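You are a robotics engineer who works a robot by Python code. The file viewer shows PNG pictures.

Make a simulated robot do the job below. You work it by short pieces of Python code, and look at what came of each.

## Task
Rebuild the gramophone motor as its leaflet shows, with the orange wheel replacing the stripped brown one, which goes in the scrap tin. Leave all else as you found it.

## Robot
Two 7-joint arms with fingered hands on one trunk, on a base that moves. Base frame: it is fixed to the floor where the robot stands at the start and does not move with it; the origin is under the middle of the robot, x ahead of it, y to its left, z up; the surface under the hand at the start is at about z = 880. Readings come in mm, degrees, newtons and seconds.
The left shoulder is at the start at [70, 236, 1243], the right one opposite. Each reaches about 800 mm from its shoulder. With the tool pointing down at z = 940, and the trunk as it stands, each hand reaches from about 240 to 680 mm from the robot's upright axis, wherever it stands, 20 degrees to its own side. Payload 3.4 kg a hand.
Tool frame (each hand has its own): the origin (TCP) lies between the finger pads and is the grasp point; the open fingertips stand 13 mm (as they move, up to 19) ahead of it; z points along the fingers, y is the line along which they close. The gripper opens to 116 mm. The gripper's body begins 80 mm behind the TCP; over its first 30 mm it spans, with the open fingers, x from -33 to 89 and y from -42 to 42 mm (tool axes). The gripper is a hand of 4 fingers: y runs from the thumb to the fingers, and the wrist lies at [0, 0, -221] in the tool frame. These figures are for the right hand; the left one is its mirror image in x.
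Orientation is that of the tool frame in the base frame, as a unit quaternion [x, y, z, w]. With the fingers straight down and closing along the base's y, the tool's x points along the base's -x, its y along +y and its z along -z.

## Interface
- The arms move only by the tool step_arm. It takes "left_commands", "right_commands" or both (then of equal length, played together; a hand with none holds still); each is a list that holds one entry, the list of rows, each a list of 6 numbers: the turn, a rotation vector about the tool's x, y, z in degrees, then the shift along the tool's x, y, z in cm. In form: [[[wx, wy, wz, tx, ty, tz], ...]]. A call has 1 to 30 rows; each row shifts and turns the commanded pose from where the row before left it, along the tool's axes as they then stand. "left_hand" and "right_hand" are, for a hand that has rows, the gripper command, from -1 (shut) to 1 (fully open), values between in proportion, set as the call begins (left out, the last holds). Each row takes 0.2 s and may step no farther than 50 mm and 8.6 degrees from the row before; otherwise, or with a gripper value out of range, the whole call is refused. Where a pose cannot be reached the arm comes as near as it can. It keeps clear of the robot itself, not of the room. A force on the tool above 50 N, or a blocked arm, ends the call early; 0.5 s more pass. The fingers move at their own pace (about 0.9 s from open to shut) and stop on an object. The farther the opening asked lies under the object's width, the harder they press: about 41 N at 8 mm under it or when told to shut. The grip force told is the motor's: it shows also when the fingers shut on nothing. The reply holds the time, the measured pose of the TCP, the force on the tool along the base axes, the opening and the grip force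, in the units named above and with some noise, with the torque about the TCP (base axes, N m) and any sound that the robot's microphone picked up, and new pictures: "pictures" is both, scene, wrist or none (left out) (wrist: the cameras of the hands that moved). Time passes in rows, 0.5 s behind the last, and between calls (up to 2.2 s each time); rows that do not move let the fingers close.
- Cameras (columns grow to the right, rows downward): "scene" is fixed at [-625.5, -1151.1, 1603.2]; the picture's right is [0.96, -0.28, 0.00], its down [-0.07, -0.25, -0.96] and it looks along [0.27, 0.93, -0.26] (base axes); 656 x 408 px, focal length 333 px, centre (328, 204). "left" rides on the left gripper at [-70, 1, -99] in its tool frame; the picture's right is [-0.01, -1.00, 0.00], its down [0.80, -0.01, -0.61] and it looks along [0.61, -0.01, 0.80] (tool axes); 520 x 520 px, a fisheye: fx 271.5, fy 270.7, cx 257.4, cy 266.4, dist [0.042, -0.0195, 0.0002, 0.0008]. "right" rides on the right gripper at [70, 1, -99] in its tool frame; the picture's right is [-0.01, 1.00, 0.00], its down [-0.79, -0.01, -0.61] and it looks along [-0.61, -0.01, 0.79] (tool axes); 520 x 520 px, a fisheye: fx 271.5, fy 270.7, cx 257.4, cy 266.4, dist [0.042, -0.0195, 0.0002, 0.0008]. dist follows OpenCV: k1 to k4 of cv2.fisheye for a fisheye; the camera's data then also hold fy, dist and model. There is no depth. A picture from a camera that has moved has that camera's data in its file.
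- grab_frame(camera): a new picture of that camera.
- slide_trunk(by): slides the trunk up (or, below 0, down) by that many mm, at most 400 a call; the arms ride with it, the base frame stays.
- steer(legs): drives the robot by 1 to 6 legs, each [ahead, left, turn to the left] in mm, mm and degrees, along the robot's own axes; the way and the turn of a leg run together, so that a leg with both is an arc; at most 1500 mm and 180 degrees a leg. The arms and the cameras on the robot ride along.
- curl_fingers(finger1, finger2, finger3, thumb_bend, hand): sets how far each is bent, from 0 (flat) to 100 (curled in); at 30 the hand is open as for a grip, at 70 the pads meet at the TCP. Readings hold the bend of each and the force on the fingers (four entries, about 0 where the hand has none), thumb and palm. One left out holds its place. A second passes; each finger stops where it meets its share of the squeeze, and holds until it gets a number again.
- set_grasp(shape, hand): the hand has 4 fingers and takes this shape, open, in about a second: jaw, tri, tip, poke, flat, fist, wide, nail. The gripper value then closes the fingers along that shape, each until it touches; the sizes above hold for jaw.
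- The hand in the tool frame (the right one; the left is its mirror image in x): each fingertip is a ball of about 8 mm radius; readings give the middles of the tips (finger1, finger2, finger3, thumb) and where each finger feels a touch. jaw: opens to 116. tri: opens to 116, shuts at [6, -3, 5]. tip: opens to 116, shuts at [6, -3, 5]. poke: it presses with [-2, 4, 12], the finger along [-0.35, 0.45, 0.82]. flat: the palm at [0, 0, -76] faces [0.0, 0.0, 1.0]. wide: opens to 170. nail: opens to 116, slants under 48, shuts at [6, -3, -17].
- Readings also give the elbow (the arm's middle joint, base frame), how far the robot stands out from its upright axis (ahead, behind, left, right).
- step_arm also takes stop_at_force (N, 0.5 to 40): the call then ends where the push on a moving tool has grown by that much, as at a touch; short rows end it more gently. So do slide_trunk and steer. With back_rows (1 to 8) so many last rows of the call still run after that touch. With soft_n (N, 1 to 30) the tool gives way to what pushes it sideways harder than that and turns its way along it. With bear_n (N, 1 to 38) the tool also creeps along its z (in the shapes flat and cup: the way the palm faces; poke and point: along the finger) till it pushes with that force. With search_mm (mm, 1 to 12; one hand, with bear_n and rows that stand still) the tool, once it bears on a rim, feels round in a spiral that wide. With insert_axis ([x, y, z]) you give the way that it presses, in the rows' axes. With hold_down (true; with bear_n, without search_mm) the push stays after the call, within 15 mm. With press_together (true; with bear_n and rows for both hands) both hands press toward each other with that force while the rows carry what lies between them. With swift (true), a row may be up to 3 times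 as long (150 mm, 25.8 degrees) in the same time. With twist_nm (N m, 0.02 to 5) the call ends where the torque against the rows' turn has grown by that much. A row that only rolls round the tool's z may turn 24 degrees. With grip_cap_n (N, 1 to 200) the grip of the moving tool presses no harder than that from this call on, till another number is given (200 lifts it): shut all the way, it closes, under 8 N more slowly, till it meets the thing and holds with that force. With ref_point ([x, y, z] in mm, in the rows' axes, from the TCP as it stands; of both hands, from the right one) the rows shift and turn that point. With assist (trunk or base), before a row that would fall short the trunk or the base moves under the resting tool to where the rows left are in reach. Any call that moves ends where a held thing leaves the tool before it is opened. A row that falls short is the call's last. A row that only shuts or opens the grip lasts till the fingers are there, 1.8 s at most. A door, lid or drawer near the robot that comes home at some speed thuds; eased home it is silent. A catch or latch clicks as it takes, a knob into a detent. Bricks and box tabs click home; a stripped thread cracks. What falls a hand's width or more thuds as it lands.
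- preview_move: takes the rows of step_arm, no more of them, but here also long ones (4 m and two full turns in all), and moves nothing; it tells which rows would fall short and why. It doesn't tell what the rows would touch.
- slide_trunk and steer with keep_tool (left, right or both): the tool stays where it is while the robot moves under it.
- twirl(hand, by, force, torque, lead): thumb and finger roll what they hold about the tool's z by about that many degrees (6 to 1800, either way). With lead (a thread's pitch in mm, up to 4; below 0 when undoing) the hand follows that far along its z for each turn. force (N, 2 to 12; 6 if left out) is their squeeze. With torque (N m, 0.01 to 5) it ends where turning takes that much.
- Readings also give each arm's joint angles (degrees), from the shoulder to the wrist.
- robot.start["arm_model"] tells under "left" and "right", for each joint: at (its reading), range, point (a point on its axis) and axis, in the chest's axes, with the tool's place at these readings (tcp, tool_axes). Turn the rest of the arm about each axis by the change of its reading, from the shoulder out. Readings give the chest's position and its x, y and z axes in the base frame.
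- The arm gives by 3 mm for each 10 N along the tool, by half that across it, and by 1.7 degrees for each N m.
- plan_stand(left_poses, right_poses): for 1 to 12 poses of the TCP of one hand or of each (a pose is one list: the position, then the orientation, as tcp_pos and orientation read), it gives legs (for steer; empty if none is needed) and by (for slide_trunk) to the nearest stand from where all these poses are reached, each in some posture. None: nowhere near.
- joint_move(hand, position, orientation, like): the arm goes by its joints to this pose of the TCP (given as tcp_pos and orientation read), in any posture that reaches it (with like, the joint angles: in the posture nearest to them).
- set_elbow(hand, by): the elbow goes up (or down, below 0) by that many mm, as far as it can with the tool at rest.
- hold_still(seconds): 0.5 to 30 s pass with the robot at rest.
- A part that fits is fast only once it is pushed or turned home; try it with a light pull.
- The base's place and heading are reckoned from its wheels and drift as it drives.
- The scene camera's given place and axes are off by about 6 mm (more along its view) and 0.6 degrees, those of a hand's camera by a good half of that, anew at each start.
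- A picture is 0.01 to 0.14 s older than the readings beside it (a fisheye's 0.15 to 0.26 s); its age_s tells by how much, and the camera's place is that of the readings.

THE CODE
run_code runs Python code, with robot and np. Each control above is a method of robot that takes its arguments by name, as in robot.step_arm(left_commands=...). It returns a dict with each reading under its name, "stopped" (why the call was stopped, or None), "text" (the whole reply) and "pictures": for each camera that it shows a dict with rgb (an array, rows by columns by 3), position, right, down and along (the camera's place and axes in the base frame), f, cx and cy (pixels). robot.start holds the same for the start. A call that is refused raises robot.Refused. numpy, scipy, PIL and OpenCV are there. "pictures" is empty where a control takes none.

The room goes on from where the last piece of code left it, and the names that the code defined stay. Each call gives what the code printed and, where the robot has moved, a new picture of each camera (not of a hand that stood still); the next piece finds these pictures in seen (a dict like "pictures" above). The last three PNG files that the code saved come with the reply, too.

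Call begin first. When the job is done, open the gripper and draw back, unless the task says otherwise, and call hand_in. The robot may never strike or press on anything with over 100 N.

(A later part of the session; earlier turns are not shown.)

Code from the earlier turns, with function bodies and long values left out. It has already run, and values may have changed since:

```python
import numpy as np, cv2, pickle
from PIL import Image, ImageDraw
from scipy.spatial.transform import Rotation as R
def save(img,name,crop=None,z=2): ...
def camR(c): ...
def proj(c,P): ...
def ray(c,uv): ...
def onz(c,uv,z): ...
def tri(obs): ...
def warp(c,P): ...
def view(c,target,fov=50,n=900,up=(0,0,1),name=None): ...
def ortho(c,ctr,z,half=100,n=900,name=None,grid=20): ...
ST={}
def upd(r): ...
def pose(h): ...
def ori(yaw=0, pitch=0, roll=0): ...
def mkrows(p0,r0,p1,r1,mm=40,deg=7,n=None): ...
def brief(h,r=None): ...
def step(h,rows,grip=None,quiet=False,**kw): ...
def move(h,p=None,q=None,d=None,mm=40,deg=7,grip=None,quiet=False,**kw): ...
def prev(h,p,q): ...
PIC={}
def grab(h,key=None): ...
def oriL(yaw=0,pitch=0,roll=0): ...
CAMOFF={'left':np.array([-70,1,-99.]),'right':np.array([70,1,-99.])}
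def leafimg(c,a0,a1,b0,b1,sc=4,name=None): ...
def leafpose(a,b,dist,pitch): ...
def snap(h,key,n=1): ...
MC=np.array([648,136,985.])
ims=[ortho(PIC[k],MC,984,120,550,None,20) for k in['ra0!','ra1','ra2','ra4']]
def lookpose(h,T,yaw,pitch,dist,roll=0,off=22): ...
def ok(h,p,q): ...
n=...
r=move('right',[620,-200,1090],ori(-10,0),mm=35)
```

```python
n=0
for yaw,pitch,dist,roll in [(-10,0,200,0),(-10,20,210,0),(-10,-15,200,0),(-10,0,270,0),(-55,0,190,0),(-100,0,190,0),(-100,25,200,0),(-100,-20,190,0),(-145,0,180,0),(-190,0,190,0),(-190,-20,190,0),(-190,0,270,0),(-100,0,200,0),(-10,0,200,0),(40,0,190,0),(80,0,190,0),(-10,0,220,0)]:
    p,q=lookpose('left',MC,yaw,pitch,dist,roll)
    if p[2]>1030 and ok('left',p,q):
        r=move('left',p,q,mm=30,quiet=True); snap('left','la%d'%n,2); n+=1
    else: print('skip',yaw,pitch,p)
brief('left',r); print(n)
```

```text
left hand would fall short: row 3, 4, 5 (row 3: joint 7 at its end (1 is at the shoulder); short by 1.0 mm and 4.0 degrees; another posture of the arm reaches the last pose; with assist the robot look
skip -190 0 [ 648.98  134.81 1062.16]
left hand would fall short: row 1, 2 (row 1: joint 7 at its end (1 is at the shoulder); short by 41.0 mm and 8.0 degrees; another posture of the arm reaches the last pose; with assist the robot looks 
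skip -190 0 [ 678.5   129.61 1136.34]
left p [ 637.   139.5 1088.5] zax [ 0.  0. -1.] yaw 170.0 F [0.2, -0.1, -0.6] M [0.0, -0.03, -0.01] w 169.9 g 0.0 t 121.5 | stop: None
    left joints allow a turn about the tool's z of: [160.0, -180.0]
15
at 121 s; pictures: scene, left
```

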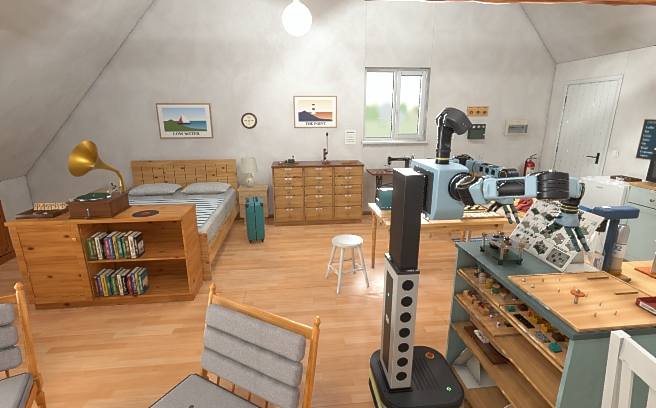

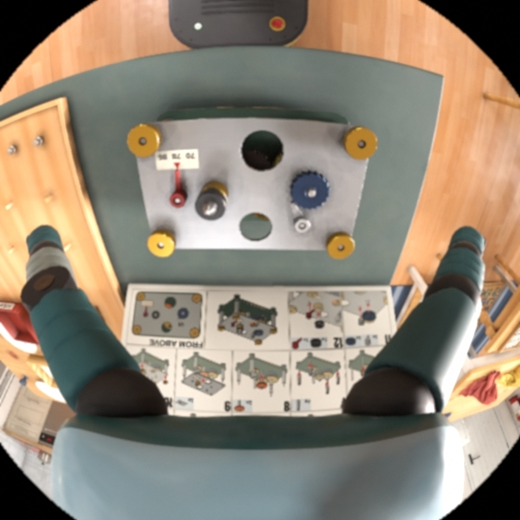

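```python
lib3=r'''
from scipy import ndimage as ndi
from scipy.optimize import least_squares
def patch(c,ctr,half,s=0.2):
    n=int(round(2*half/s))+1; g=(np.arange(n)-(n-1)/2)*s
    P=np.zeros((n,n,3));P[...,0]=ctr[0]-g[:,None];P[...,1]=ctr[1]-g[None,:];P[...,2]=ctr[2]
    return warp(c,P).astype(float),P
def holec(c,ctr,kind='y',ro=13,ri=3.2,srch=6):
    im,P=patch(c,ctr,ro+srch+2,0.25)
    Rr,G,B=im[...,0],im[...,1],im[...,2]
    f=(Rr-B)/(Rr+B+20) if kind=='y' else (Rr-G)/(Rr+G+20)
    n=f.shape[0]; g=(np.arange(n)-(n-1)/2)*.25; rr=np.hypot(g[:,None],g[None,:])
    k=np.where(rr<ri,-1/np.sum(rr<ri),0)+np.where((rr>ri+1)&(rr<ro*.8),1/np.sum((rr>ri+1)&(rr<ro*.8)),0)
    sc=cv2.filter2D(f,-1,k,borderType=cv2.BORDER_REPLICATE); sc[rr>srch]=-9
    i,j=np.unravel_index(sc.argmax(),sc.shape); p=P[i,j].copy()
    for it in range(4):
        d=np.linalg.norm(P-p,axis=-1); bg=np.median(f[(d>ri+1.5)&(d<ri+3)]); lo=np.percentile(f[d<ri],30)
        w=np.clip((bg-f)/(bg-lo+1e-6)*1.6-0.4,0,1)*(d<ri+1.8)
        p=(P*w[...,None]).sum((0,1))/(w.sum()+1e-9)
    return p,sc.max()
'''
open('lib3.py','w').write(lib3); exec(lib3)
keys=[k for k in PIC if k[:2] in('ra','la')]
G=dict(FL=[712,207,984],FR=[681,44,984],NL=[618,225,984],NR=[587,62,984],LEV=[642,75,986])
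OBS=[]
def gray(im): return cv2.cvtColor(im.astype(np.float32),cv2.COLOR_RGB2GRAY)
LAB=np.array([611,82,974.])
ref,_=patch(PIC['la0'],LAB,16,0.25); ref=gray(ref)
for k in keys:
    c=PIC[k]; out=[]
    for nm,g in G.items():
        p,sc=holec(c,g,'y') if nm!='LEV' else holec(c,g,'r',7.5,2.3)
        if sc>0.12: OBS.append((k,nm,proj(c,p)))
        out.append('%s %.1f %.1f (%.2f)'%(nm,p[0],p[1],sc))
    im,P=patch(c,LAB,26,0.25); m=cv2.matchTemplate(gray(im),ref,cv2.TM_CCOEFF_NORMED); i,j=np.unravel_index(m.argmax(),m.shape)
    p=P[i+ref.shape[0]//2,j+ref.shape[0]//2]
    if m.max()>.6: OBS.append((k,'LAB',proj(c,p)))
    print(k,*out,'LAB %.1f %.1f (%.2f)'%(p[0],p[1],m.max()))
```

```text
ra0! FL 710.4 208.3 (0.27) FR 679.9 46.5 (0.31) NL 616.9 226.0 (0.23) NR 586.3 64.4 (0.28) LEV 640.6 77.0 (0.28) LAB 611.2 87.2 (0.99)
ra1 FL 709.8 206.8 (0.27) FR 679.1 44.9 (0.28) NL 616.3 224.8 (0.27) NR 585.4 62.9 (0.31) LEV 639.9 74.9 (0.29) LAB 610.2 85.5 (0.97)
ra2 FL 712.5 205.5 (0.25) FR 681.2 43.5 (0.30) NL 618.6 223.5 (0.27) NR 587.4 61.4 (0.31) LEV 642.4 73.3 (0.31) LAB 612.8 84.0 (0.96)
ra3 FL 713.7 205.4 (0.25) FR 682.6 43.5 (0.29) NL 620.0 223.4 (0.28) NR 589.0 61.4 (0.29) LEV 644.3 73.4 (0.32) LAB 614.5 84.0 (0.97)
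ra4 FL 713.4 206.0 (0.18) FR 682.8 44.1 (0.26) NL 619.8 223.8 (0.28) NR 589.3 61.9 (0.28) LEV 644.9 74.3 (0.33) LAB 614.5 84.5 (0.93)
ra5 FL 713.2 206.0 (0.25) FR 682.8 43.6 (0.27) NL 619.5 223.9 (0.26) NR 589.2 61.3 (0.24) LEV 645.1 74.1 (0.20) LAB 614.5 84.0 (0.88)
ra6 FL 713.4 206.5 (0.24) FR 682.7 43.2 (0.30) NL 619.0 224.7 (0.27) NR 587.9 61.1 (0.29) LEV 643.6 73.8 (0.30) LAB 613.5 84.2 (0.97)
ra7 FL 714.7 204.7 (0.25) FR 684.6 44.4 (0.29) NL 622.1 222.3 (0.24) NR 592.0 62.0 (0.23) LEV 648.3 74.4 (0.29) LAB 617.2 84.0 (0.70)
ra8 FL 713.5 206.6 (0.27) FR 682.7 44.6 (0.27) NL 619.8 224.5 (0.26) NR 588.8 62.5 (0.27) LEV 644.5 75.5 (0.26) LAB 614.2 85.5 (0.90)
ra9 FL 713.7 206.4 (0.18) FR 682.2 42.9 (0.27) NL 618.9 224.1 (0.26) NR 587.7 60.7 (0.28) LEV 643.7 73.0 (0.33) LAB 613.5 83.5 (0.97)
ra10 FL 707.6 205.1 (0.10) FR 680.6 43.0 (0.26) NL 616.9 224.1 (0.13) NR 585.9 60.8 (0.26) LEV 641.1 71.8 (0.34) LAB 611.2 83.0 (0.90)
ra11 FL 713.1 205.4 (0.29) FR 682.0 42.5 (0.28) NL 618.7 223.3 (0.30) NR 587.8 60.2 (0.28) LEV 643.1 73.0 (0.29) LAB 613.0 83.2 (0.98)
ra12 FL 711.4 207.6 (0.15) FR 680.6 45.3 (0.18) NL 617.4 225.8 (0.11) NR 586.7 63.3 (0.32) LEV 640.5 75.0 (0.25) LAB 611.5 85.8 (0.98)
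ra13 FL 709.8 209.0 (0.18) FR 679.5 47.6 (0.16) NL 616.8 226.6 (0.26) NR 586.4 65.4 (0.30) LEV 639.1 78.5 (0.12) LAB 610.8 88.5 (0.69)
ra14 FL 710.5 208.4 (0.28) FR 679.9 46.3 (0.30) NL 616.8 225.8 (0.26) NR 586.3 64.0 (0.26) LEV 641.0 76.4 (0.27) LAB 611.5 87.0 (0.97)
ra15 FL 711.1 209.8 (0.28) FR 680.2 46.3 (0.20) NL 617.1 227.1 (0.26) NR 586.2 64.1 (0.26) LEV 640.7 76.8 (0.16) LAB 611.0 87.2 (0.97)
la0 FL 710.6 203.6 (0.26) FR 680.0 41.1 (0.28) NL 617.4 222.0 (0.24) NR 586.1 58.6 (0.27) LEV 640.7 71.8 (0.24) LAB 611.0 82.0 (1.00)
la1 FL 707.5 203.5 (0.19) FR 677.6 42.7 (0.17) NL 615.7 221.8 (0.26) NR 585.1 60.0 (0.29) LEV 637.6 73.3 (0.14) LAB 609.2 83.5 (0.73)
la2 FL 710.7 203.4 (0.26) FR 680.0 40.7 (0.29) NL 616.8 221.7 (0.27) NR 585.7 58.3 (0.26) LEV 640.7 71.2 (0.30) LAB 610.8 81.5 (0.98)
la3 FL 708.7 204.7 (0.27) FR 678.4 41.8 (0.19) NL 615.8 222.8 (0.29) NR 585.0 59.2 (0.26) LEV 639.1 72.2 (0.17) LAB 609.5 82.5 (0.98)
la4 FL 711.1 205.7 (0.30) FR 679.5 44.7 (0.25) NL 617.7 223.9 (0.27) NR 586.4 61.7 (0.25) LEV 640.9 75.3 (0.27) LAB 611.2 85.0 (0.97)
la5 FL 713.0 207.6 (0.30) FR 681.4 45.0 (0.26) NL 617.6 225.7 (0.27) NR 587.0 62.5 (0.26) LEV 642.4 76.1 (0.27) LAB 612.2 86.0 (0.97)
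la6 FL 711.5 207.3 (0.31) FR 679.0 47.6 (0.12) NL 616.3 225.6 (0.27) NR 585.5 64.7 (0.10) LEV 639.9 72.3 (0.02) LAB 610.8 88.5 (0.94)
la7 FL 712.2 207.0 (0.23) FR 680.5 44.5 (0.28) NL 617.7 225.2 (0.23) NR 586.7 62.4 (0.27) LEV 641.9 74.8 (0.27) LAB 612.0 85.2 (0.97)
la8 FL 713.7 208.6 (0.26) FR 683.2 46.8 (0.29) NL 619.2 226.5 (0.26) NR 589.8 64.6 (0.25) LEV 644.9 77.3 (0.28) LAB 615.0 87.5 (0.89)
la9 FL 715.5 207.6 (0.24) FR 683.9 43.3 (0.28) NL 620.5 225.6 (0.27) NR 589.3 62.1 (0.27) LEV 645.0 74.3 (0.29) LAB 615.0 85.0 (0.97)
la10 FL 711.7 207.0 (0.30) FR 679.9 45.8 (0.26) NL 617.0 225.1 (0.27) NR 586.6 63.1 (0.25) LEV 641.6 76.5 (0.26) LAB 611.5 86.2 (0.97)
la11 FL 712.2 204.0 (0.26) FR 682.1 41.5 (0.26) NL 618.8 222.2 (0.26) NR 588.0 58.9 (0.28) LEV 642.5 72.0 (0.24) LAB 612.8 82.2 (0.99)
la12 FL 711.3 202.1 (0.26) FR 681.4 39.9 (0.19) NL 618.1 220.5 (0.25) NR 586.8 58.1 (0.31) LEV 641.7 70.1 (0.28) LAB 612.0 80.8 (0.98)
la13 FL 714.2 203.1 (0.23) FR 683.5 40.2 (0.31) NL 620.2 221.0 (0.28) NR 588.2 58.4 (0.30) LEV 644.1 70.3 (0.32) LAB 613.8 81.0 (0.96)
la14 FL 710.6 203.7 (0.26) FR 679.7 41.9 (0.26) NL 617.4 222.3 (0.26) NR 586.1 59.2 (0.28) LEV 640.4 72.2 (0.23) LAB 611.0 82.5 (0.99)
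at 121 s; pictures: none, as the robot has not moved
```

```python
lib4=r'''
def corr(c,x):
    Rc=camR(c); d=dict(c)
    d['position']=c['position']+x[3:6]@Rc
    R2=R.from_rotvec(np.radians(x[:3])).as_matrix().T@Rc
    d['right'],d['down'],d['along']=R2
    if len(x)>6: d['f']=c['f']*(1+x[6]/100); d['fy']=c['fy']*(1+x[6]/100)
    return d
'''
exec(lib4); open('lib4.py','w').write(lib4)
names=list(G)+['LAB']; P0=np.array([G[n] for n in G]+[LAB],float)
def fit(nc=6,pervw=0):
    def res(x):
        X={'right':x[:nc],'left':x[nc:2*nc]}; P=x[2*nc:2*nc+18].reshape(-1,3)
        cc={k:corr(PIC[k],X[PIC[k]['hand']]) for k in keys}
        return np.concatenate([proj(cc[k],P[names.index(nm)])-uv for k,nm,uv in OBS]+[x[:2*nc]*0.02])
    sol=least_squares(res,np.r_[np.zeros(2*nc),P0.ravel()],loss='soft_l1',f_scale=.5)
    x=sol.x; print('right',x[:nc],'left',x[nc:2*nc]); print(dict(zip(names,x[2*nc:].reshape(-1,3))))
    e=sol.fun[:-2*nc].reshape(-1,2); print('rms',np.sqrt((e**2).mean()),'med',np.median(abs(e)))
    print('sd',np.sqrt(np.diag(np.linalg.inv(sol.jac.T@sol.jac)))*0.4)
    return x,e
x7,e=fit(7)
x6,e=fit(6)
for k in keys:
    ee=e[[i for i,o in enumerate(OBS) if o[0]==k]]; print(k,ee.mean(0),ee.std(0))
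```

```text
right [ 0.21 -0.57  0.62  0.61  0.87 -1.72  2.44] left [-0.76  0.4   1.34 -1.02 -2.79  3.47  0.33]
{'FL': array([712.83, 204.2 , 984.3 ]), 'FR': array([680.11,  44.63, 982.54]), 'NL': array([620.61, 223.11, 983.91]), 'NR': array([587.35,  63.9 , 982.96]), 'LEV': array([642.02,  74.6 , 982.89]), 'LAB': array([612.52,  85.86, 972.37])}
rms 1.0861460410240602 med 0.7320506981412365
sd [0.1  0.15 0.23 0.41 0.5  1.32 0.58 0.13 0.16 0.23 0.43 0.55 1.34 0.61 0.48 0.44 0.36 0.43 0.51 0.32 0.42 0.49 0.36 0.48 0.43 0.31 0.3  0.32 0.33 0.32 0.29
 0.32]
right [-0.05 -0.55  0.59  0.55  0.47  1.72] left [-0.76  0.4   1.28 -0.92 -2.29  2.82]
{'FL': array([713.16, 204.62, 984.57]), 'FR': array([680.34,  44.13, 982.88]), 'NL': array([620.36, 223.68, 984.18]), 'NR': array([587.04,  63.38, 983.28]), 'LEV': array([642.04,  74.34, 983.27]), 'LAB': array([612.35,  85.52, 972.58])}
rms 1.0977293834627107 med 0.7079429762769109
sd [0.09 0.13 0.22 0.35 0.47 0.87 0.12 0.15 0.22 0.42 0.54 0.91 0.47 0.42 0.33 0.41 0.48 0.34 0.4  0.46 0.37 0.45 0.39 0.31 0.29 0.3  0.33 0.31 0.27 0.32]
ra0! [-1.65  1.05] [0.25 0.37]
ra1 [-1.99  0.63] [0.31 0.14]
ra2 [ 0.36 -0.68] [0.09 0.11]
ra3 [ 1.13 -0.11] [0.11 0.12]
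ra4 [ 0.37 -0.37] [0.14 0.28]
ra5 [ 0.87 -0.3 ] [0.42 0.22]
ra6 [ 0.52 -0.75] [0.77 0.57]
ra7 [0.41 1.56] [0.32 0.3 ]
ra8 [ 0.48 -0.56] [0.31 0.23]
ra9 [ 0.31 -0.49] [0.67 0.47]
ra10 [-1.08 -0.36] [0.74 0.35]
ra11 [1.43 0.38] [0.4  0.59]
ra12 [-1.18 -1.54] [0.16 0.47]
ra13 [-2.35  0.78] [0.45 0.4 ]
ra14 [-0.79  1.16] [0.28 0.5 ]
ra15 [-0.77  0.55] [0.84 0.39]
la0 [ 0.97 -0.27] [0.14 0.35]
la1 [0.14 1.19] [0.29 0.24]
la2 [1.71 0.24] [0.28 0.38]
la3 [-0.33  0.37] [0.47 0.16]
la4 [-0.46 -0.59] [0.73 0.7 ]
la5 [-1.19 -0.92] [0.16 0.49]
la6 [ 1.28 -0.36] [0.67 0.16]
la7 [-0.66 -1.17] [0.74 0.62]
la8 [-0.88  0.78] [0.38 0.52]
la9 [-1.43  0.77] [0.6  0.62]
la10 [-0.12 -1.13] [0.41 0.45]
la11 [ 0.17 -2.37] [0.43 0.53]
la12 [0.8  1.88] [0.42 0.48]
la13 [0.11 2.06] [0.33 0.64]
la14 [ 0.26 -0.31] [0.23 0.38]
at 121 s; pictures: none, as the robot has not moved
```

```python
XC={'right':x6[:6],'left':x6[6:12]}
r=move('left',[620,480,1110],oriL(-10,0),mm=35,quiet=True)
Z=[[0,0,0,0,0,0]]
ims=[]
for sh in ['tip','tri','nail']:
    r=upd(robot.set_grasp(shape=sh,hand='right')); print(sh,ST['right_fingertips'],ST['right_grip_width'])
    for w in [46,26,13,0]:
        r=step('right',Z*2,grip=w/58-1,quiet=True); print('  ',w,ST['right_grip_width'],ST['right_fingertips'],ST['right_bend'],ST['right_grip_force'])
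        if w in(26,0): c=snap('right','sh_%s_%d'%(sh,w)); ims.append(c['rgb'][100:420,100:420])
Image.fromarray(np.vstack([np.hstack(ims[0::2]),np.hstack(ims[1::2])])).resize((1440,960),Image.LANCZOS).save('a.png')
```

```text
tip [[18.9, 66.9, 4.6], [-19.1, 67.1, 4.0], [-19.3, -67.3, 3.9], [18.8, -65.8, 3.8]] 115.5
   46 45.3 [[19.0, 30.3, 4.5], [-19.1, 30.9, 4.8], [-18.5, -30.7, 6.0], [18.5, -30.7, 5.3]] [54.0, 54.0, 54.0, 54.0] 0.1
   26 26.2 [[19.5, 20.0, 3.9], [-18.7, 19.8, 3.8], [-19.5, -19.8, 4.1], [19.0, -21.3, 3.3]] [62.0, 62.0, 62.0, 61.0] 0.1
   13 13.6 [[18.9, 13.2, 4.1], [-19.6, 14.5, 4.9], [-18.5, -13.4, 3.4], [19.0, -14.9, 3.8]] [66.0, 66.0, 66.0, 65.0] 0.0
   0 0.0 [[19.2, 5.2, 4.4], [-18.9, 4.6, 3.8], [-18.9, -3.7, 4.2], [18.8, -2.5, 3.0]] [71.0, 72.0, 72.0, 73.0] 41.0
tri [[19.3, 60.1, 6.7], [-18.9, 59.5, 7.4], [-18.8, -59.7, 7.0], [19.4, -60.0, 6.4]] 114.7
   46 45.0 [[18.6, 31.5, 4.4], [-19.0, 29.5, 5.3], [-19.6, -31.1, 5.2], [19.0, -31.6, 5.0]] [54.0, 55.0, 55.0, 54.0] 0.1
   26 27.2 [[18.8, 20.3, 3.1], [-18.6, 19.2, 4.0], [-18.9, -19.7, 4.1], [19.3, -21.0, 3.8]] [62.0, 62.0, 62.0, 60.0] 0.0
   13 12.5 [[19.4, 14.6, 4.2], [-19.4, 13.8, 4.0], [-19.5, -14.0, 4.6], [19.1, -14.2, 4.9]] [66.0, 66.0, 66.0, 66.0] 0.1
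   0 0.1 [[19.9, 5.9, 3.7], [-19.2, 5.2, 3.0], [-18.8, -4.2, 3.2], [19.2, -2.7, 3.4]] [71.0, 72.0, 72.0, 73.0] 41.2
nail [[20.1, 56.8, 8.4], [-19.1, 60.4, 6.5], [-19.4, -61.2, 7.7], [19.4, -63.4, 6.3]] 115.5
   46 45.5 [[18.8, 27.1, -13.9], [-19.4, 26.1, -14.3], [-19.1, -27.7, -14.1], [18.9, -28.3, -14.6]] [60.0, 60.0, 59.0, 48.0] 0.1
   26 25.3 [[18.6, 21.0, -16.5], [-18.6, 21.2, -16.4], [-18.7, -19.4, -17.7], [19.4, -21.8, -16.8]] [66.0, 66.0, 66.0, 48.0] 0.0
   13 12.5 [[18.5, 14.5, -18.3], [-19.0, 13.5, -17.9], [-19.7, -14.1, -17.6], [18.8, -15.0, -16.2]] [72.0, 72.0, 72.0, 48.0] 0.0
   0 0.1 [[19.5, 4.4, -18.9], [-18.9, 3.6, -18.2], [-18.9, -4.5, -18.7], [19.2, -4.4, -18.5]] [78.0, 78.0, 77.0, 56.0] 40.6
at 149 s; pictures: scene, right, left, a.png
```

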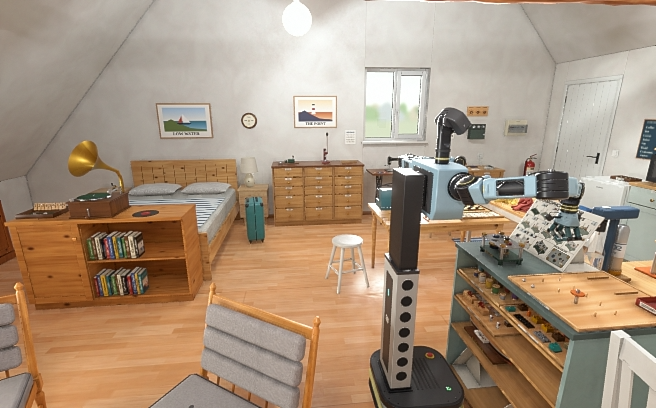

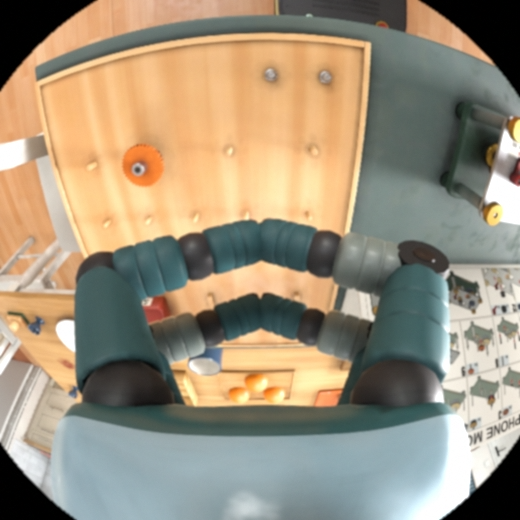

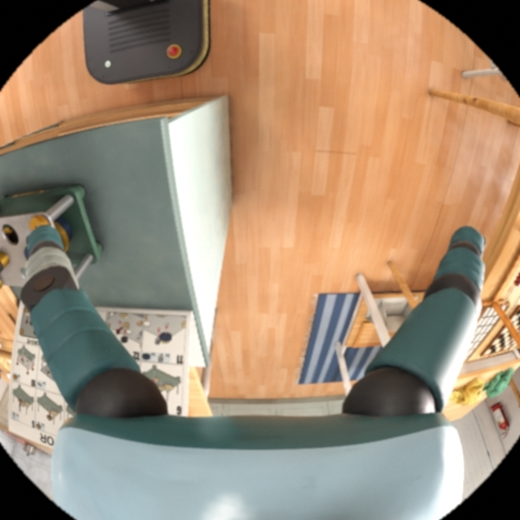

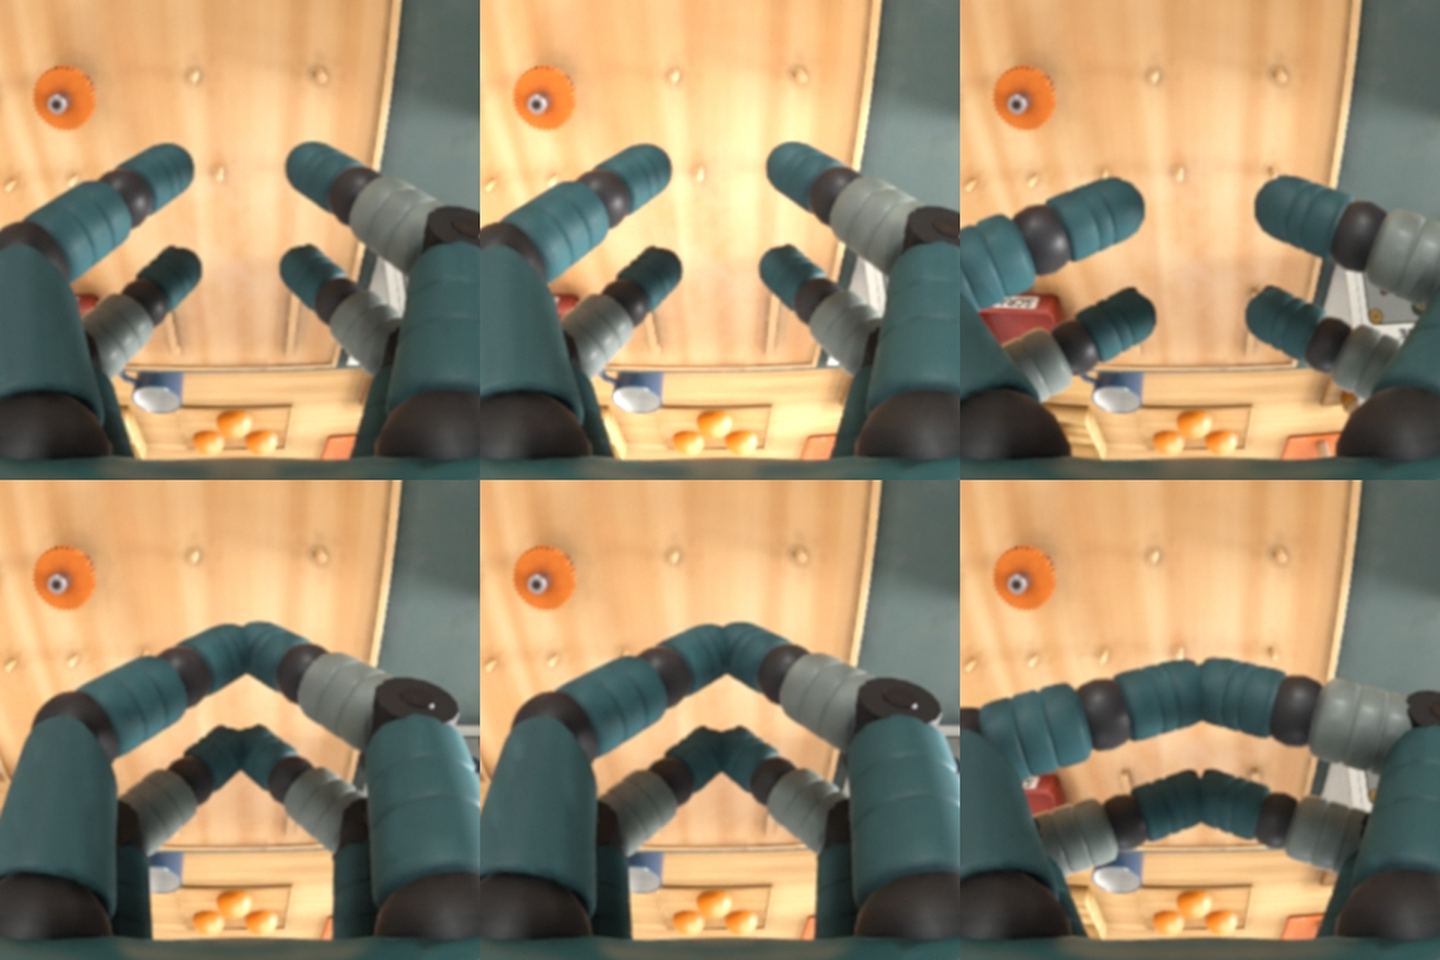

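```python
r=upd(robot.set_grasp(shape='tip',hand='right'))
def cam(k): return corr(PIC[k],XC[PIC[k]['hand']])
U=np.array([np.cos(np.radians(-11.5)),np.sin(np.radians(-11.5)),0]);V=np.array([-U[1],U[0],0]);Zv=np.array([0,0,1.])
M0=np.array([650.2,134,0])
q=oriL(-101.5,48); p=M0+165*V+950*Zv
print(ok('left',p+60*V+80*Zv,q))
r=move('left',p+60*V+80*Zv,q,mm=30)
if ok('left',p,q):
    r=move('left',p,q,mm=20); snap('left','ls0',3); print(cam('ls0')['position']); view(cam('ls0'),M0+955*Zv,56,1200,name='a.png')
```

```text
True
left p [ 696.5  353.6 1031.1] zax [-0.14 -0.73 -0.67] yaw 78.1 F [0.8, -0.4, -0.3] M [-0.04, 0.01, -0.01] w 169.9 g 0.1 t 154.6 | stop: None
    left joints allow a turn about the tool's z of: [0.0, -350.0]
left hand would fall short: row 2 (row 2: joint 7 at its end (1 is at the shoulder); short by 9.0 mm and 0.0 degrees; another posture of the arm reaches the last pose; with assist the robot looks for
at 155 s; pictures: scene, right, left
```

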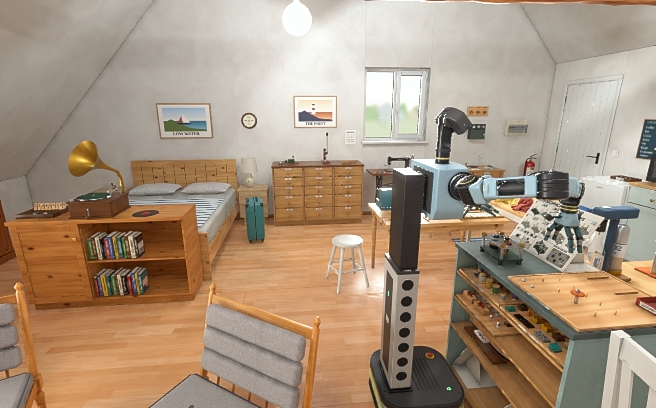

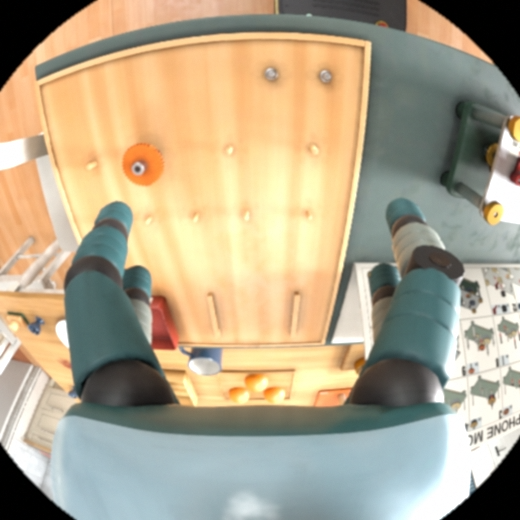

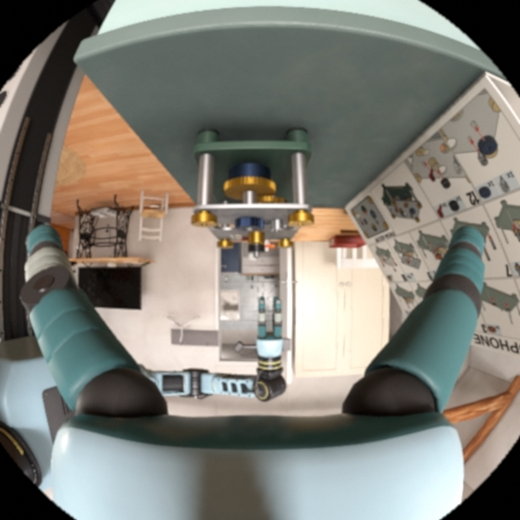

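```python
snap('left','ls0',3)
def sidepose(yaw,pitch,dist,z,T=M0):
    d=np.array([np.cos(np.radians(yaw)),np.sin(np.radians(yaw)),0])
    p=np.array(T,float)-dist*d; p[2]=z
    return p,oriL(yaw,pitch)
p,q=sidepose(-80,48,175,955)
if ok('left',p,q):
    r=move('left',p,q,mm=20); snap('left','ls1',3); print(cam('ls1')['position'],ST['left_elbow']); view(cam('ls1'),M0+950*Zv,56,1200,name='a.png')
p,q=sidepose(-50,48,175,950)
if ok('left',p,q):
    r=move('left',p,q,mm=20); snap('left','ls2',3); print(cam('ls2')['position'],ST['left_elbow']); view(cam('ls2'),M0+950*Zv,56,1200,name='b.png')
```

```text
left p [620.4 308.9 958.9] zax [ 0.13 -0.73 -0.67] yaw 100.1 F [0.2, 0.2, -0.4] M [-0.03, 0.04, -0.02] w 169.9 g 0.1 t 156.9 | stop: None
    left joints allow a turn about the tool's z of: [10.0, -330.0]
[599.64 424.15 970.69] [355.3, 636.0, 1207.5]
left p [538.4 266.1 946. ] zax [ 0.48 -0.57 -0.67] yaw 130.1 F [0.7, -0.2, 0.2] M [-0.02, 0.02, 0.0] w 169.9 g 0.1 t 159.2 | stop: None
    left joints allow a turn about the tool's z of: [0.0, 0.0]
[460.69 354.08 956.7 ] [208.4, 588.1, 1166.9]
at 160 s; pictures: scene, left, a.png, b.png
```

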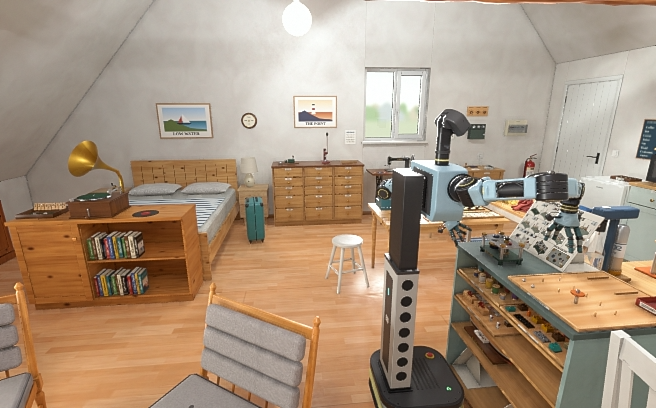

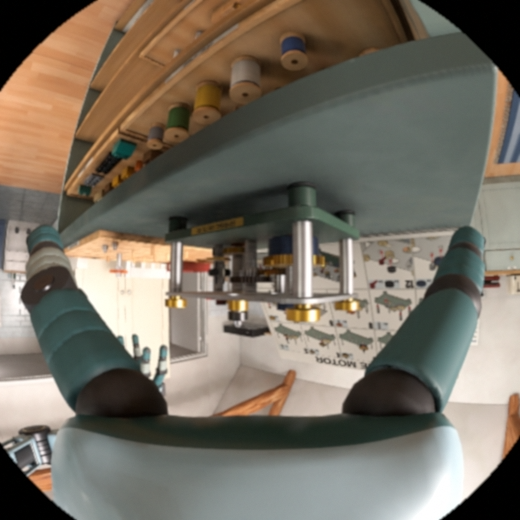

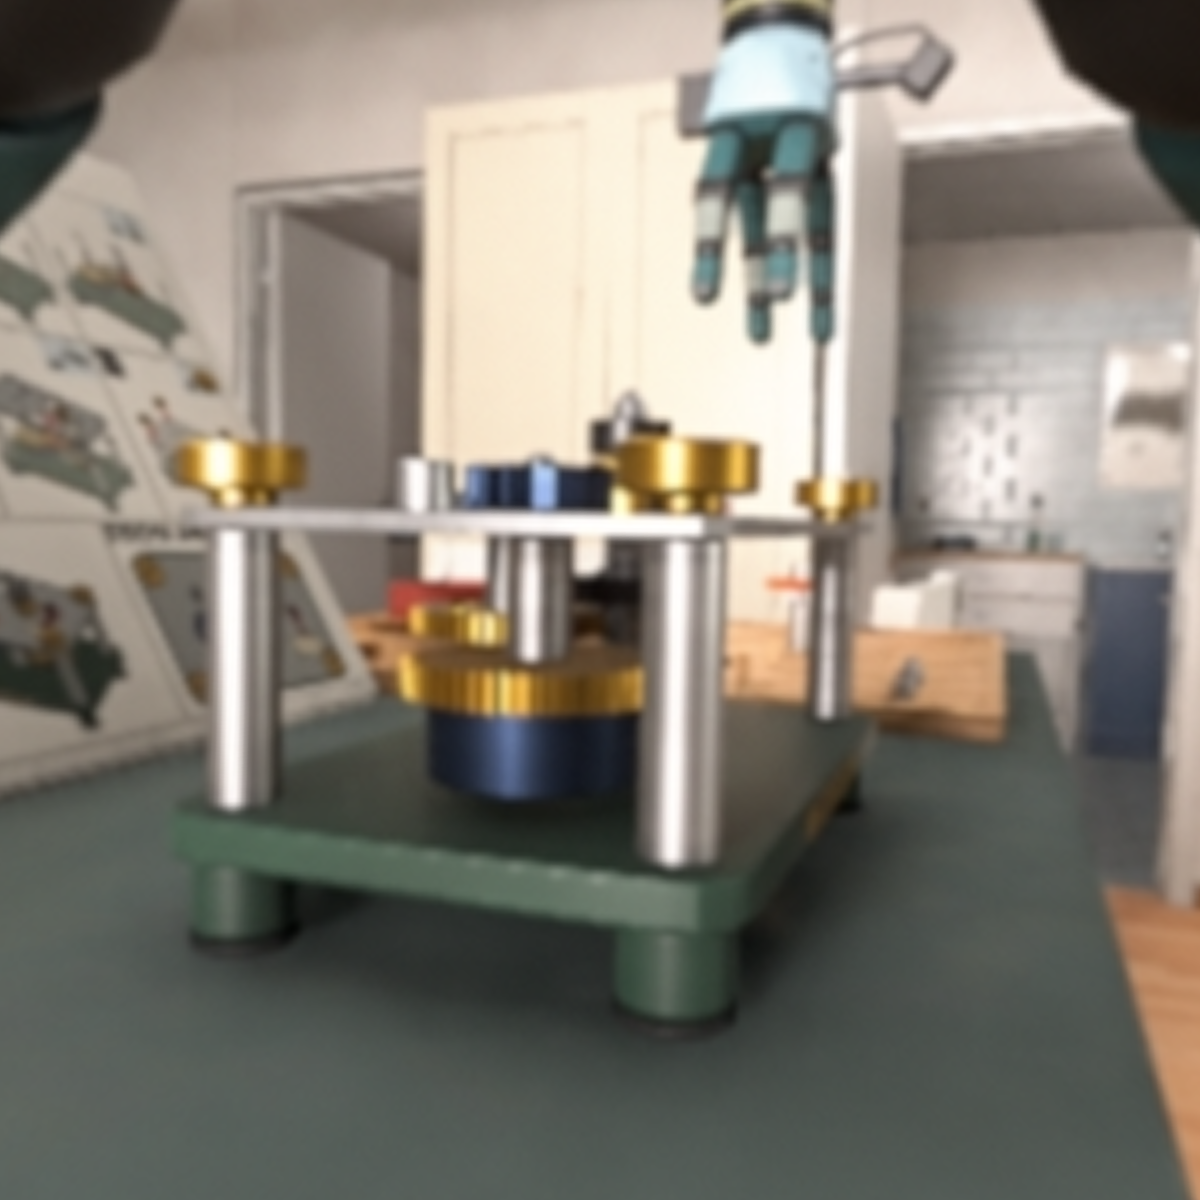

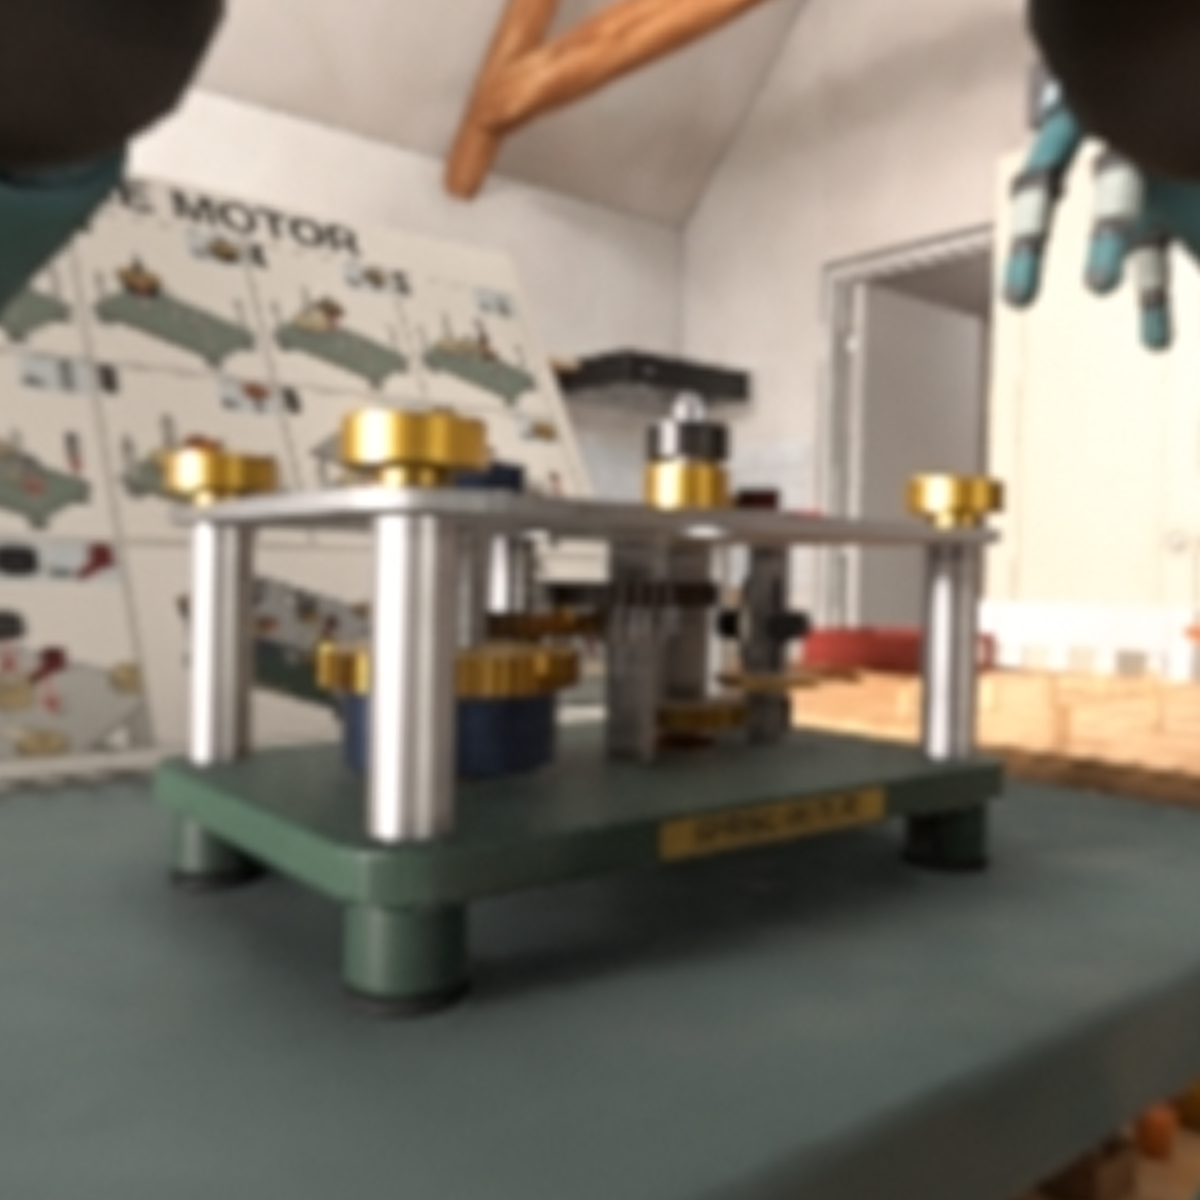

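```python
def vslice(c,xy,z0,z1,half=25,s=0.125,grid=5):
    a=np.array([xy[0]-c['position'][0],xy[1]-c['position'][1],0]);a/=np.linalg.norm(a); rt=np.array([a[1],-a[0],0])
    g=np.arange(-half,half,s); zz=np.arange(z1,z0,-s)
    P=np.array([xy[0],xy[1],0])+g[None,:,None]*rt+zz[:,None,None]*Zv
    im=Image.fromarray(warp(c,P)); D=ImageDraw.Draw(im)
    for z in np.arange(np.ceil(z0/grid)*grid,z1,grid):
        v=(z1-z)/s; D.line([0,v,8,v],fill=(255,0,0)); D.text((10,v-5),'%d'%z,fill=(255,0,0))
        for t in np.arange(-(half//grid)*grid,half,grid):
            u=(t+half)/s; D.line([u-2,v,u+2,v],fill=(0,255,0) if t==0 else (255,0,0)); D.line([u,v-2,u,v+2],fill=(0,255,0) if t==0 else (255,0,0))
    return np.array(im)
def wcorr(c,y,about):
    Q=R.from_rotvec(np.radians(y[:3])); d=dict(c)
    d['position']=about+Q.apply(c['position']-about)+y[3:6]
    for k in('right','down','along'): d[k]=Q.apply(c[k])
    return d
def res(x):
    X={'right':x[:6],'left':x[6:12]}; P=x[12:30].reshape(-1,3); Y=x[30:].reshape(-1,6)
    cc={k:wcorr(corr(PIC[k],X[PIC[k]['hand']]),Y[i],PIC[k]['tcp'][0]+[0,0,221]) for i,k in enumerate(keys)}
    return np.concatenate([(proj(cc[k],P[names.index(nm)])-uv)/0.25 for k,nm,uv in OBS]+[x[:12]/np.array([.4,.4,.4,3,3,3]*2),(Y/np.array([.25,.25,.25,.7,.7,.7])).ravel()])
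sol=least_squares(res,np.r_[x6,np.zeros(6*len(keys))],loss='soft_l1',f_scale=1.5)
x=sol.x; print(x[:6],x[6:12]); PM=dict(zip(names,x[12:30].reshape(-1,3))); print(PM)
print('rms px',np.sqrt(np.mean(sol.fun[:2*len(OBS)]**2))*.25, 'view sd',x[30:].reshape(-1,6).std(0))
for a,b in[('FL','FR'),('NL','NR'),('FL','NL'),('FR','NR'),('FL','NR'),('FR','NL')]: print(a,b,np.linalg.norm(PM[a]-PM[b]))
XC={'right':x[:6],'left':x[6:12]}; YV=dict(zip(keys,x[30:].reshape(-1,6)))
def cam(k):
    c=corr(PIC[k],XC[PIC[k]['hand']])
    return wcorr(c,YV[k],PIC[k]['tcp'][0]+[0,0,221]) if k in YV else c
im=np.hstack([vslice(cam('ls2'),PM['NL'],950,1015,20,.1),vslice(cam('ls2'),(645.5,103),950,1015,20,.1),vslice(cam('ls1'),(654,181),950,1015,25,.1)])
Image.fromarray(im).save('a.png')
im=np.hstack([vslice(cam('ls2'),PM['NL'],870,990,25,.125),vslice(cam('ls2'),(636,131),870,990,40,.125)])
Image.fromarray(im).save('b.png')
```

```text
[-0.02 -0.2   0.34 -0.55  1.57 -0.21] [-0.73  0.08  0.38  1.2  -1.18 -0.2 ]
{'FL': array([713.29, 206.16, 984.5 ]), 'FR': array([681.29,  43.58, 984.42]), 'NL': array([619.27, 224.61, 984.61]), 'NR': array([587.28,  62.13, 984.58]), 'LEV': array([642.54,  73.64, 984.3 ]), 'LAB': array([612.53,  84.65, 973.47])}
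rms px 0.11192730462575744 view sd [0.11 0.09 0.08 0.26 0.38 0.72]
FL FR 165.69608443218584
NL NR 165.6044636075751
FL NL 95.81507407634942
FR NR 95.829070751627
FL NR 191.3770324224761
FR NL 191.35984638068936
at 160 s; pictures: a.png, b.png
```

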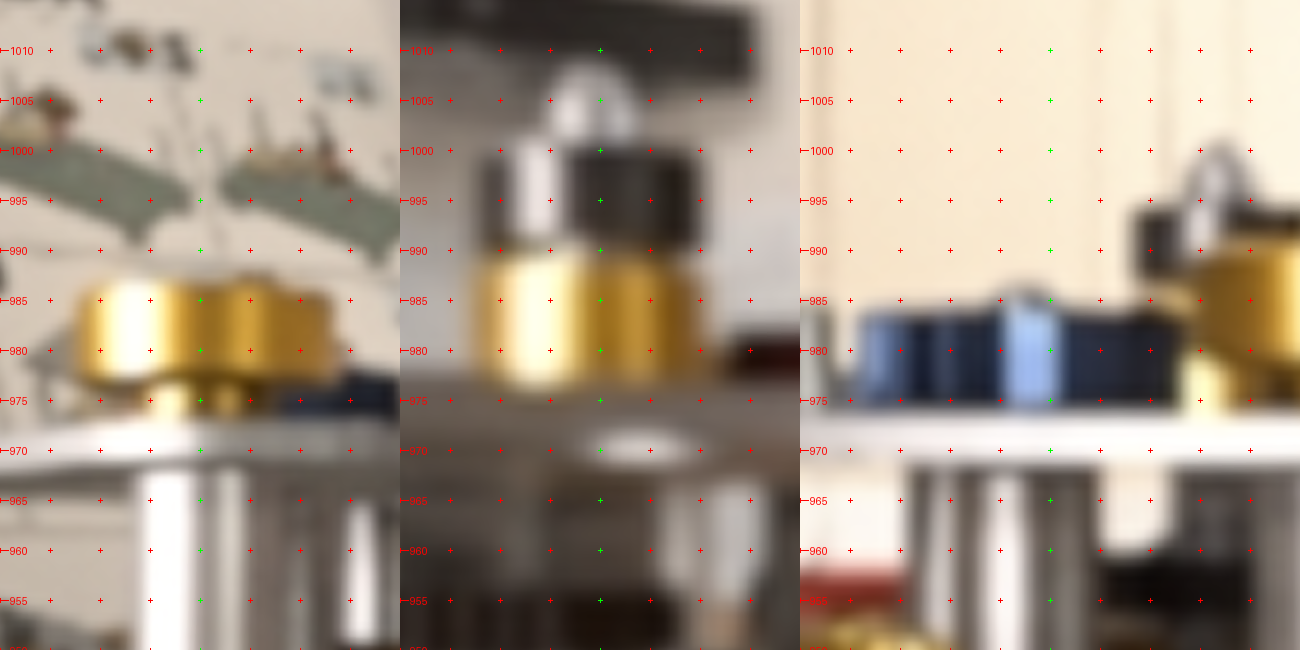

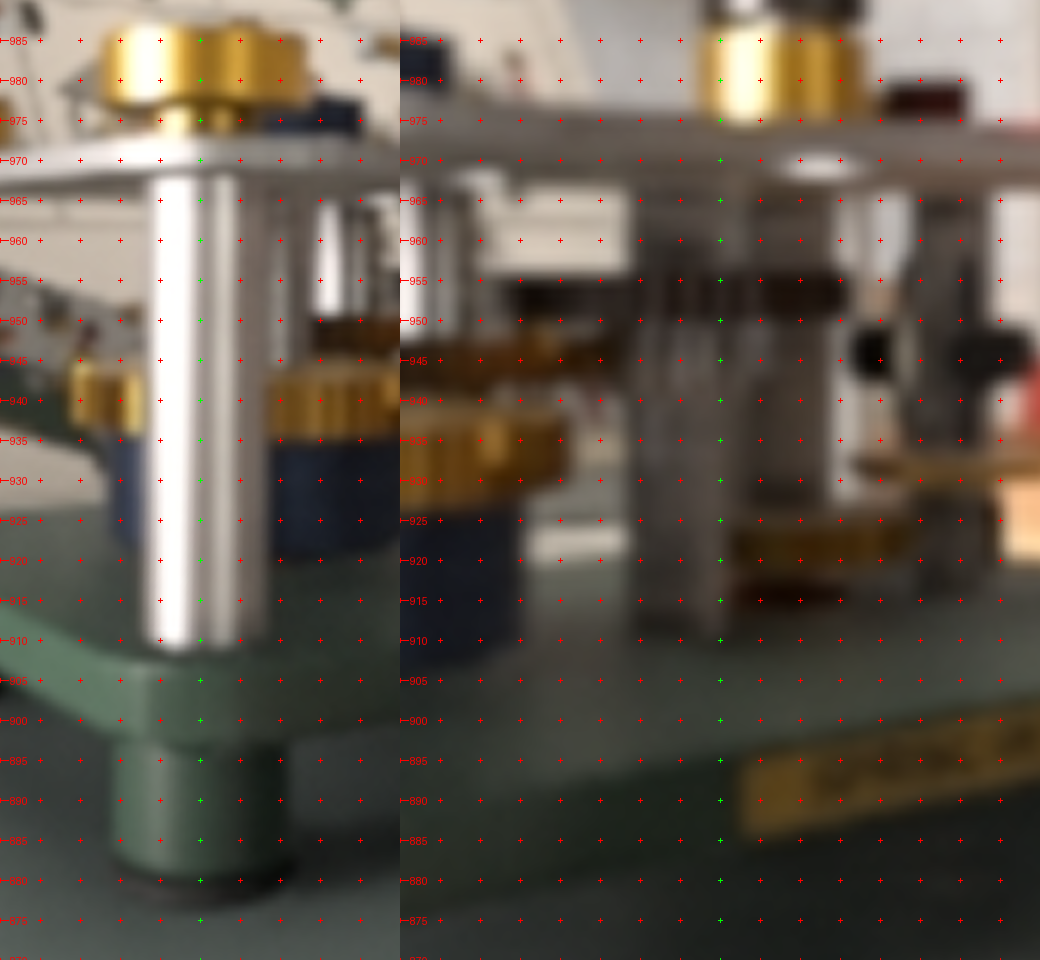

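```python
M0=np.mean([PM[k] for k in('FL','FR','NL','NR')],0); M0[2]=0
V=PM['FL']-PM['FR']+PM['NL']-PM['NR'];V[2]=0;V/=np.linalg.norm(V);U=np.cross(V,Zv);YAW=np.degrees(np.arctan2(U[1],U[0]));print(M0,YAW)
def W(a,b,z): return M0+a*U+b*V+z*Zv
def toM(P): d=np.asarray(P)-M0; return np.stack([d@U,d@V,d@Zv],-1)
def mortho(c,a,b,z,ha,hb,s=.2):
    A=a+np.arange(ha,-ha,-s);B=b+np.arange(hb,-hb,-s)
    return warp(c,M0+A[:,None,None]*U+B[None,:,None]*V+z*Zv)
def mgrid(im,a,b,ha,hb,s=.2,g=10):
    im=Image.fromarray(im.astype(np.uint8));D=ImageDraw.Draw(im)
    for x in np.arange(np.ceil((a-ha)/g)*g,a+ha,g):
        v=(a+ha-x)/s;D.text((1,v-5),'%d'%x,fill=(255,0,0))
        for y in np.arange(np.ceil((b-hb)/g)*g,b+hb,g):
            u=(b+hb-y)/s;D.line([u-2,v,u+2,v],fill=(255,0,0));D.line([u,v-2,u,v+2],fill=(255,0,0))
    for y in np.arange(np.ceil((b-hb)/g)*g,b+hb,g): D.text(((b+hb-y)/s-6,1),'%d'%y,fill=(255,0,0))
    return np.array(im)
def mavg(ks,a,b,z,ha,hb,s=.2): return np.median([mortho(cam(k),a,b,z,ha,hb,s) for k in ks],0)
Image.fromarray(mgrid(mavg(keys,0,0,973.3,70,105,.16),0,0,70,105,.16)).save('a.png')
Image.fromarray(np.hstack([mgrid(mavg(keys,5,45,983.5,35,25,.1),5,45,35,25,.1,5),mgrid(mavg(keys,0,-60,984.5,35,15,.1),0,-60,35,15,.1,5),mgrid(mavg(keys,0,-33,999.5,35,20,.1),0,-33,35,20,.1,5)])).save('b.png')
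r=upd(robot.set_grasp(shape='wide',hand='right'))
n=0
for T,yaw,pitch,dist in [((620,-160,895),-11,0,210),((620,-160,895),-11,35,210),((620,-200,895),79,10,210),((620,-330,895),79,10,210),((620,-330,895),-11,0,210),((620,-330,895),-11,35,230)]:
    p,q=lookpose('right',T,yaw,pitch,dist); print(p)
    if p[2]>965 and ok('right',p,q):
        r=move('right',p,q,mm=30,quiet=True); snap('right','rb%d'%n,2); n+=1
view(cam('rb1'),(610,-160,895),60,1000,name='c.png');
```

```text
[650.28 134.12   0.  ] -11.137721381782045
[ 611.3  -159.33  990.71]
[ 558.95 -149.15  968.43]
[ 616.18 -224.88  987.75]
[ 616.18 -354.88  987.75]
[ 611.3  -329.33  990.71]
[ 542.49 -315.95  979.32]
at 178 s; pictures: scene, right, a.png, b.png, c.png
```

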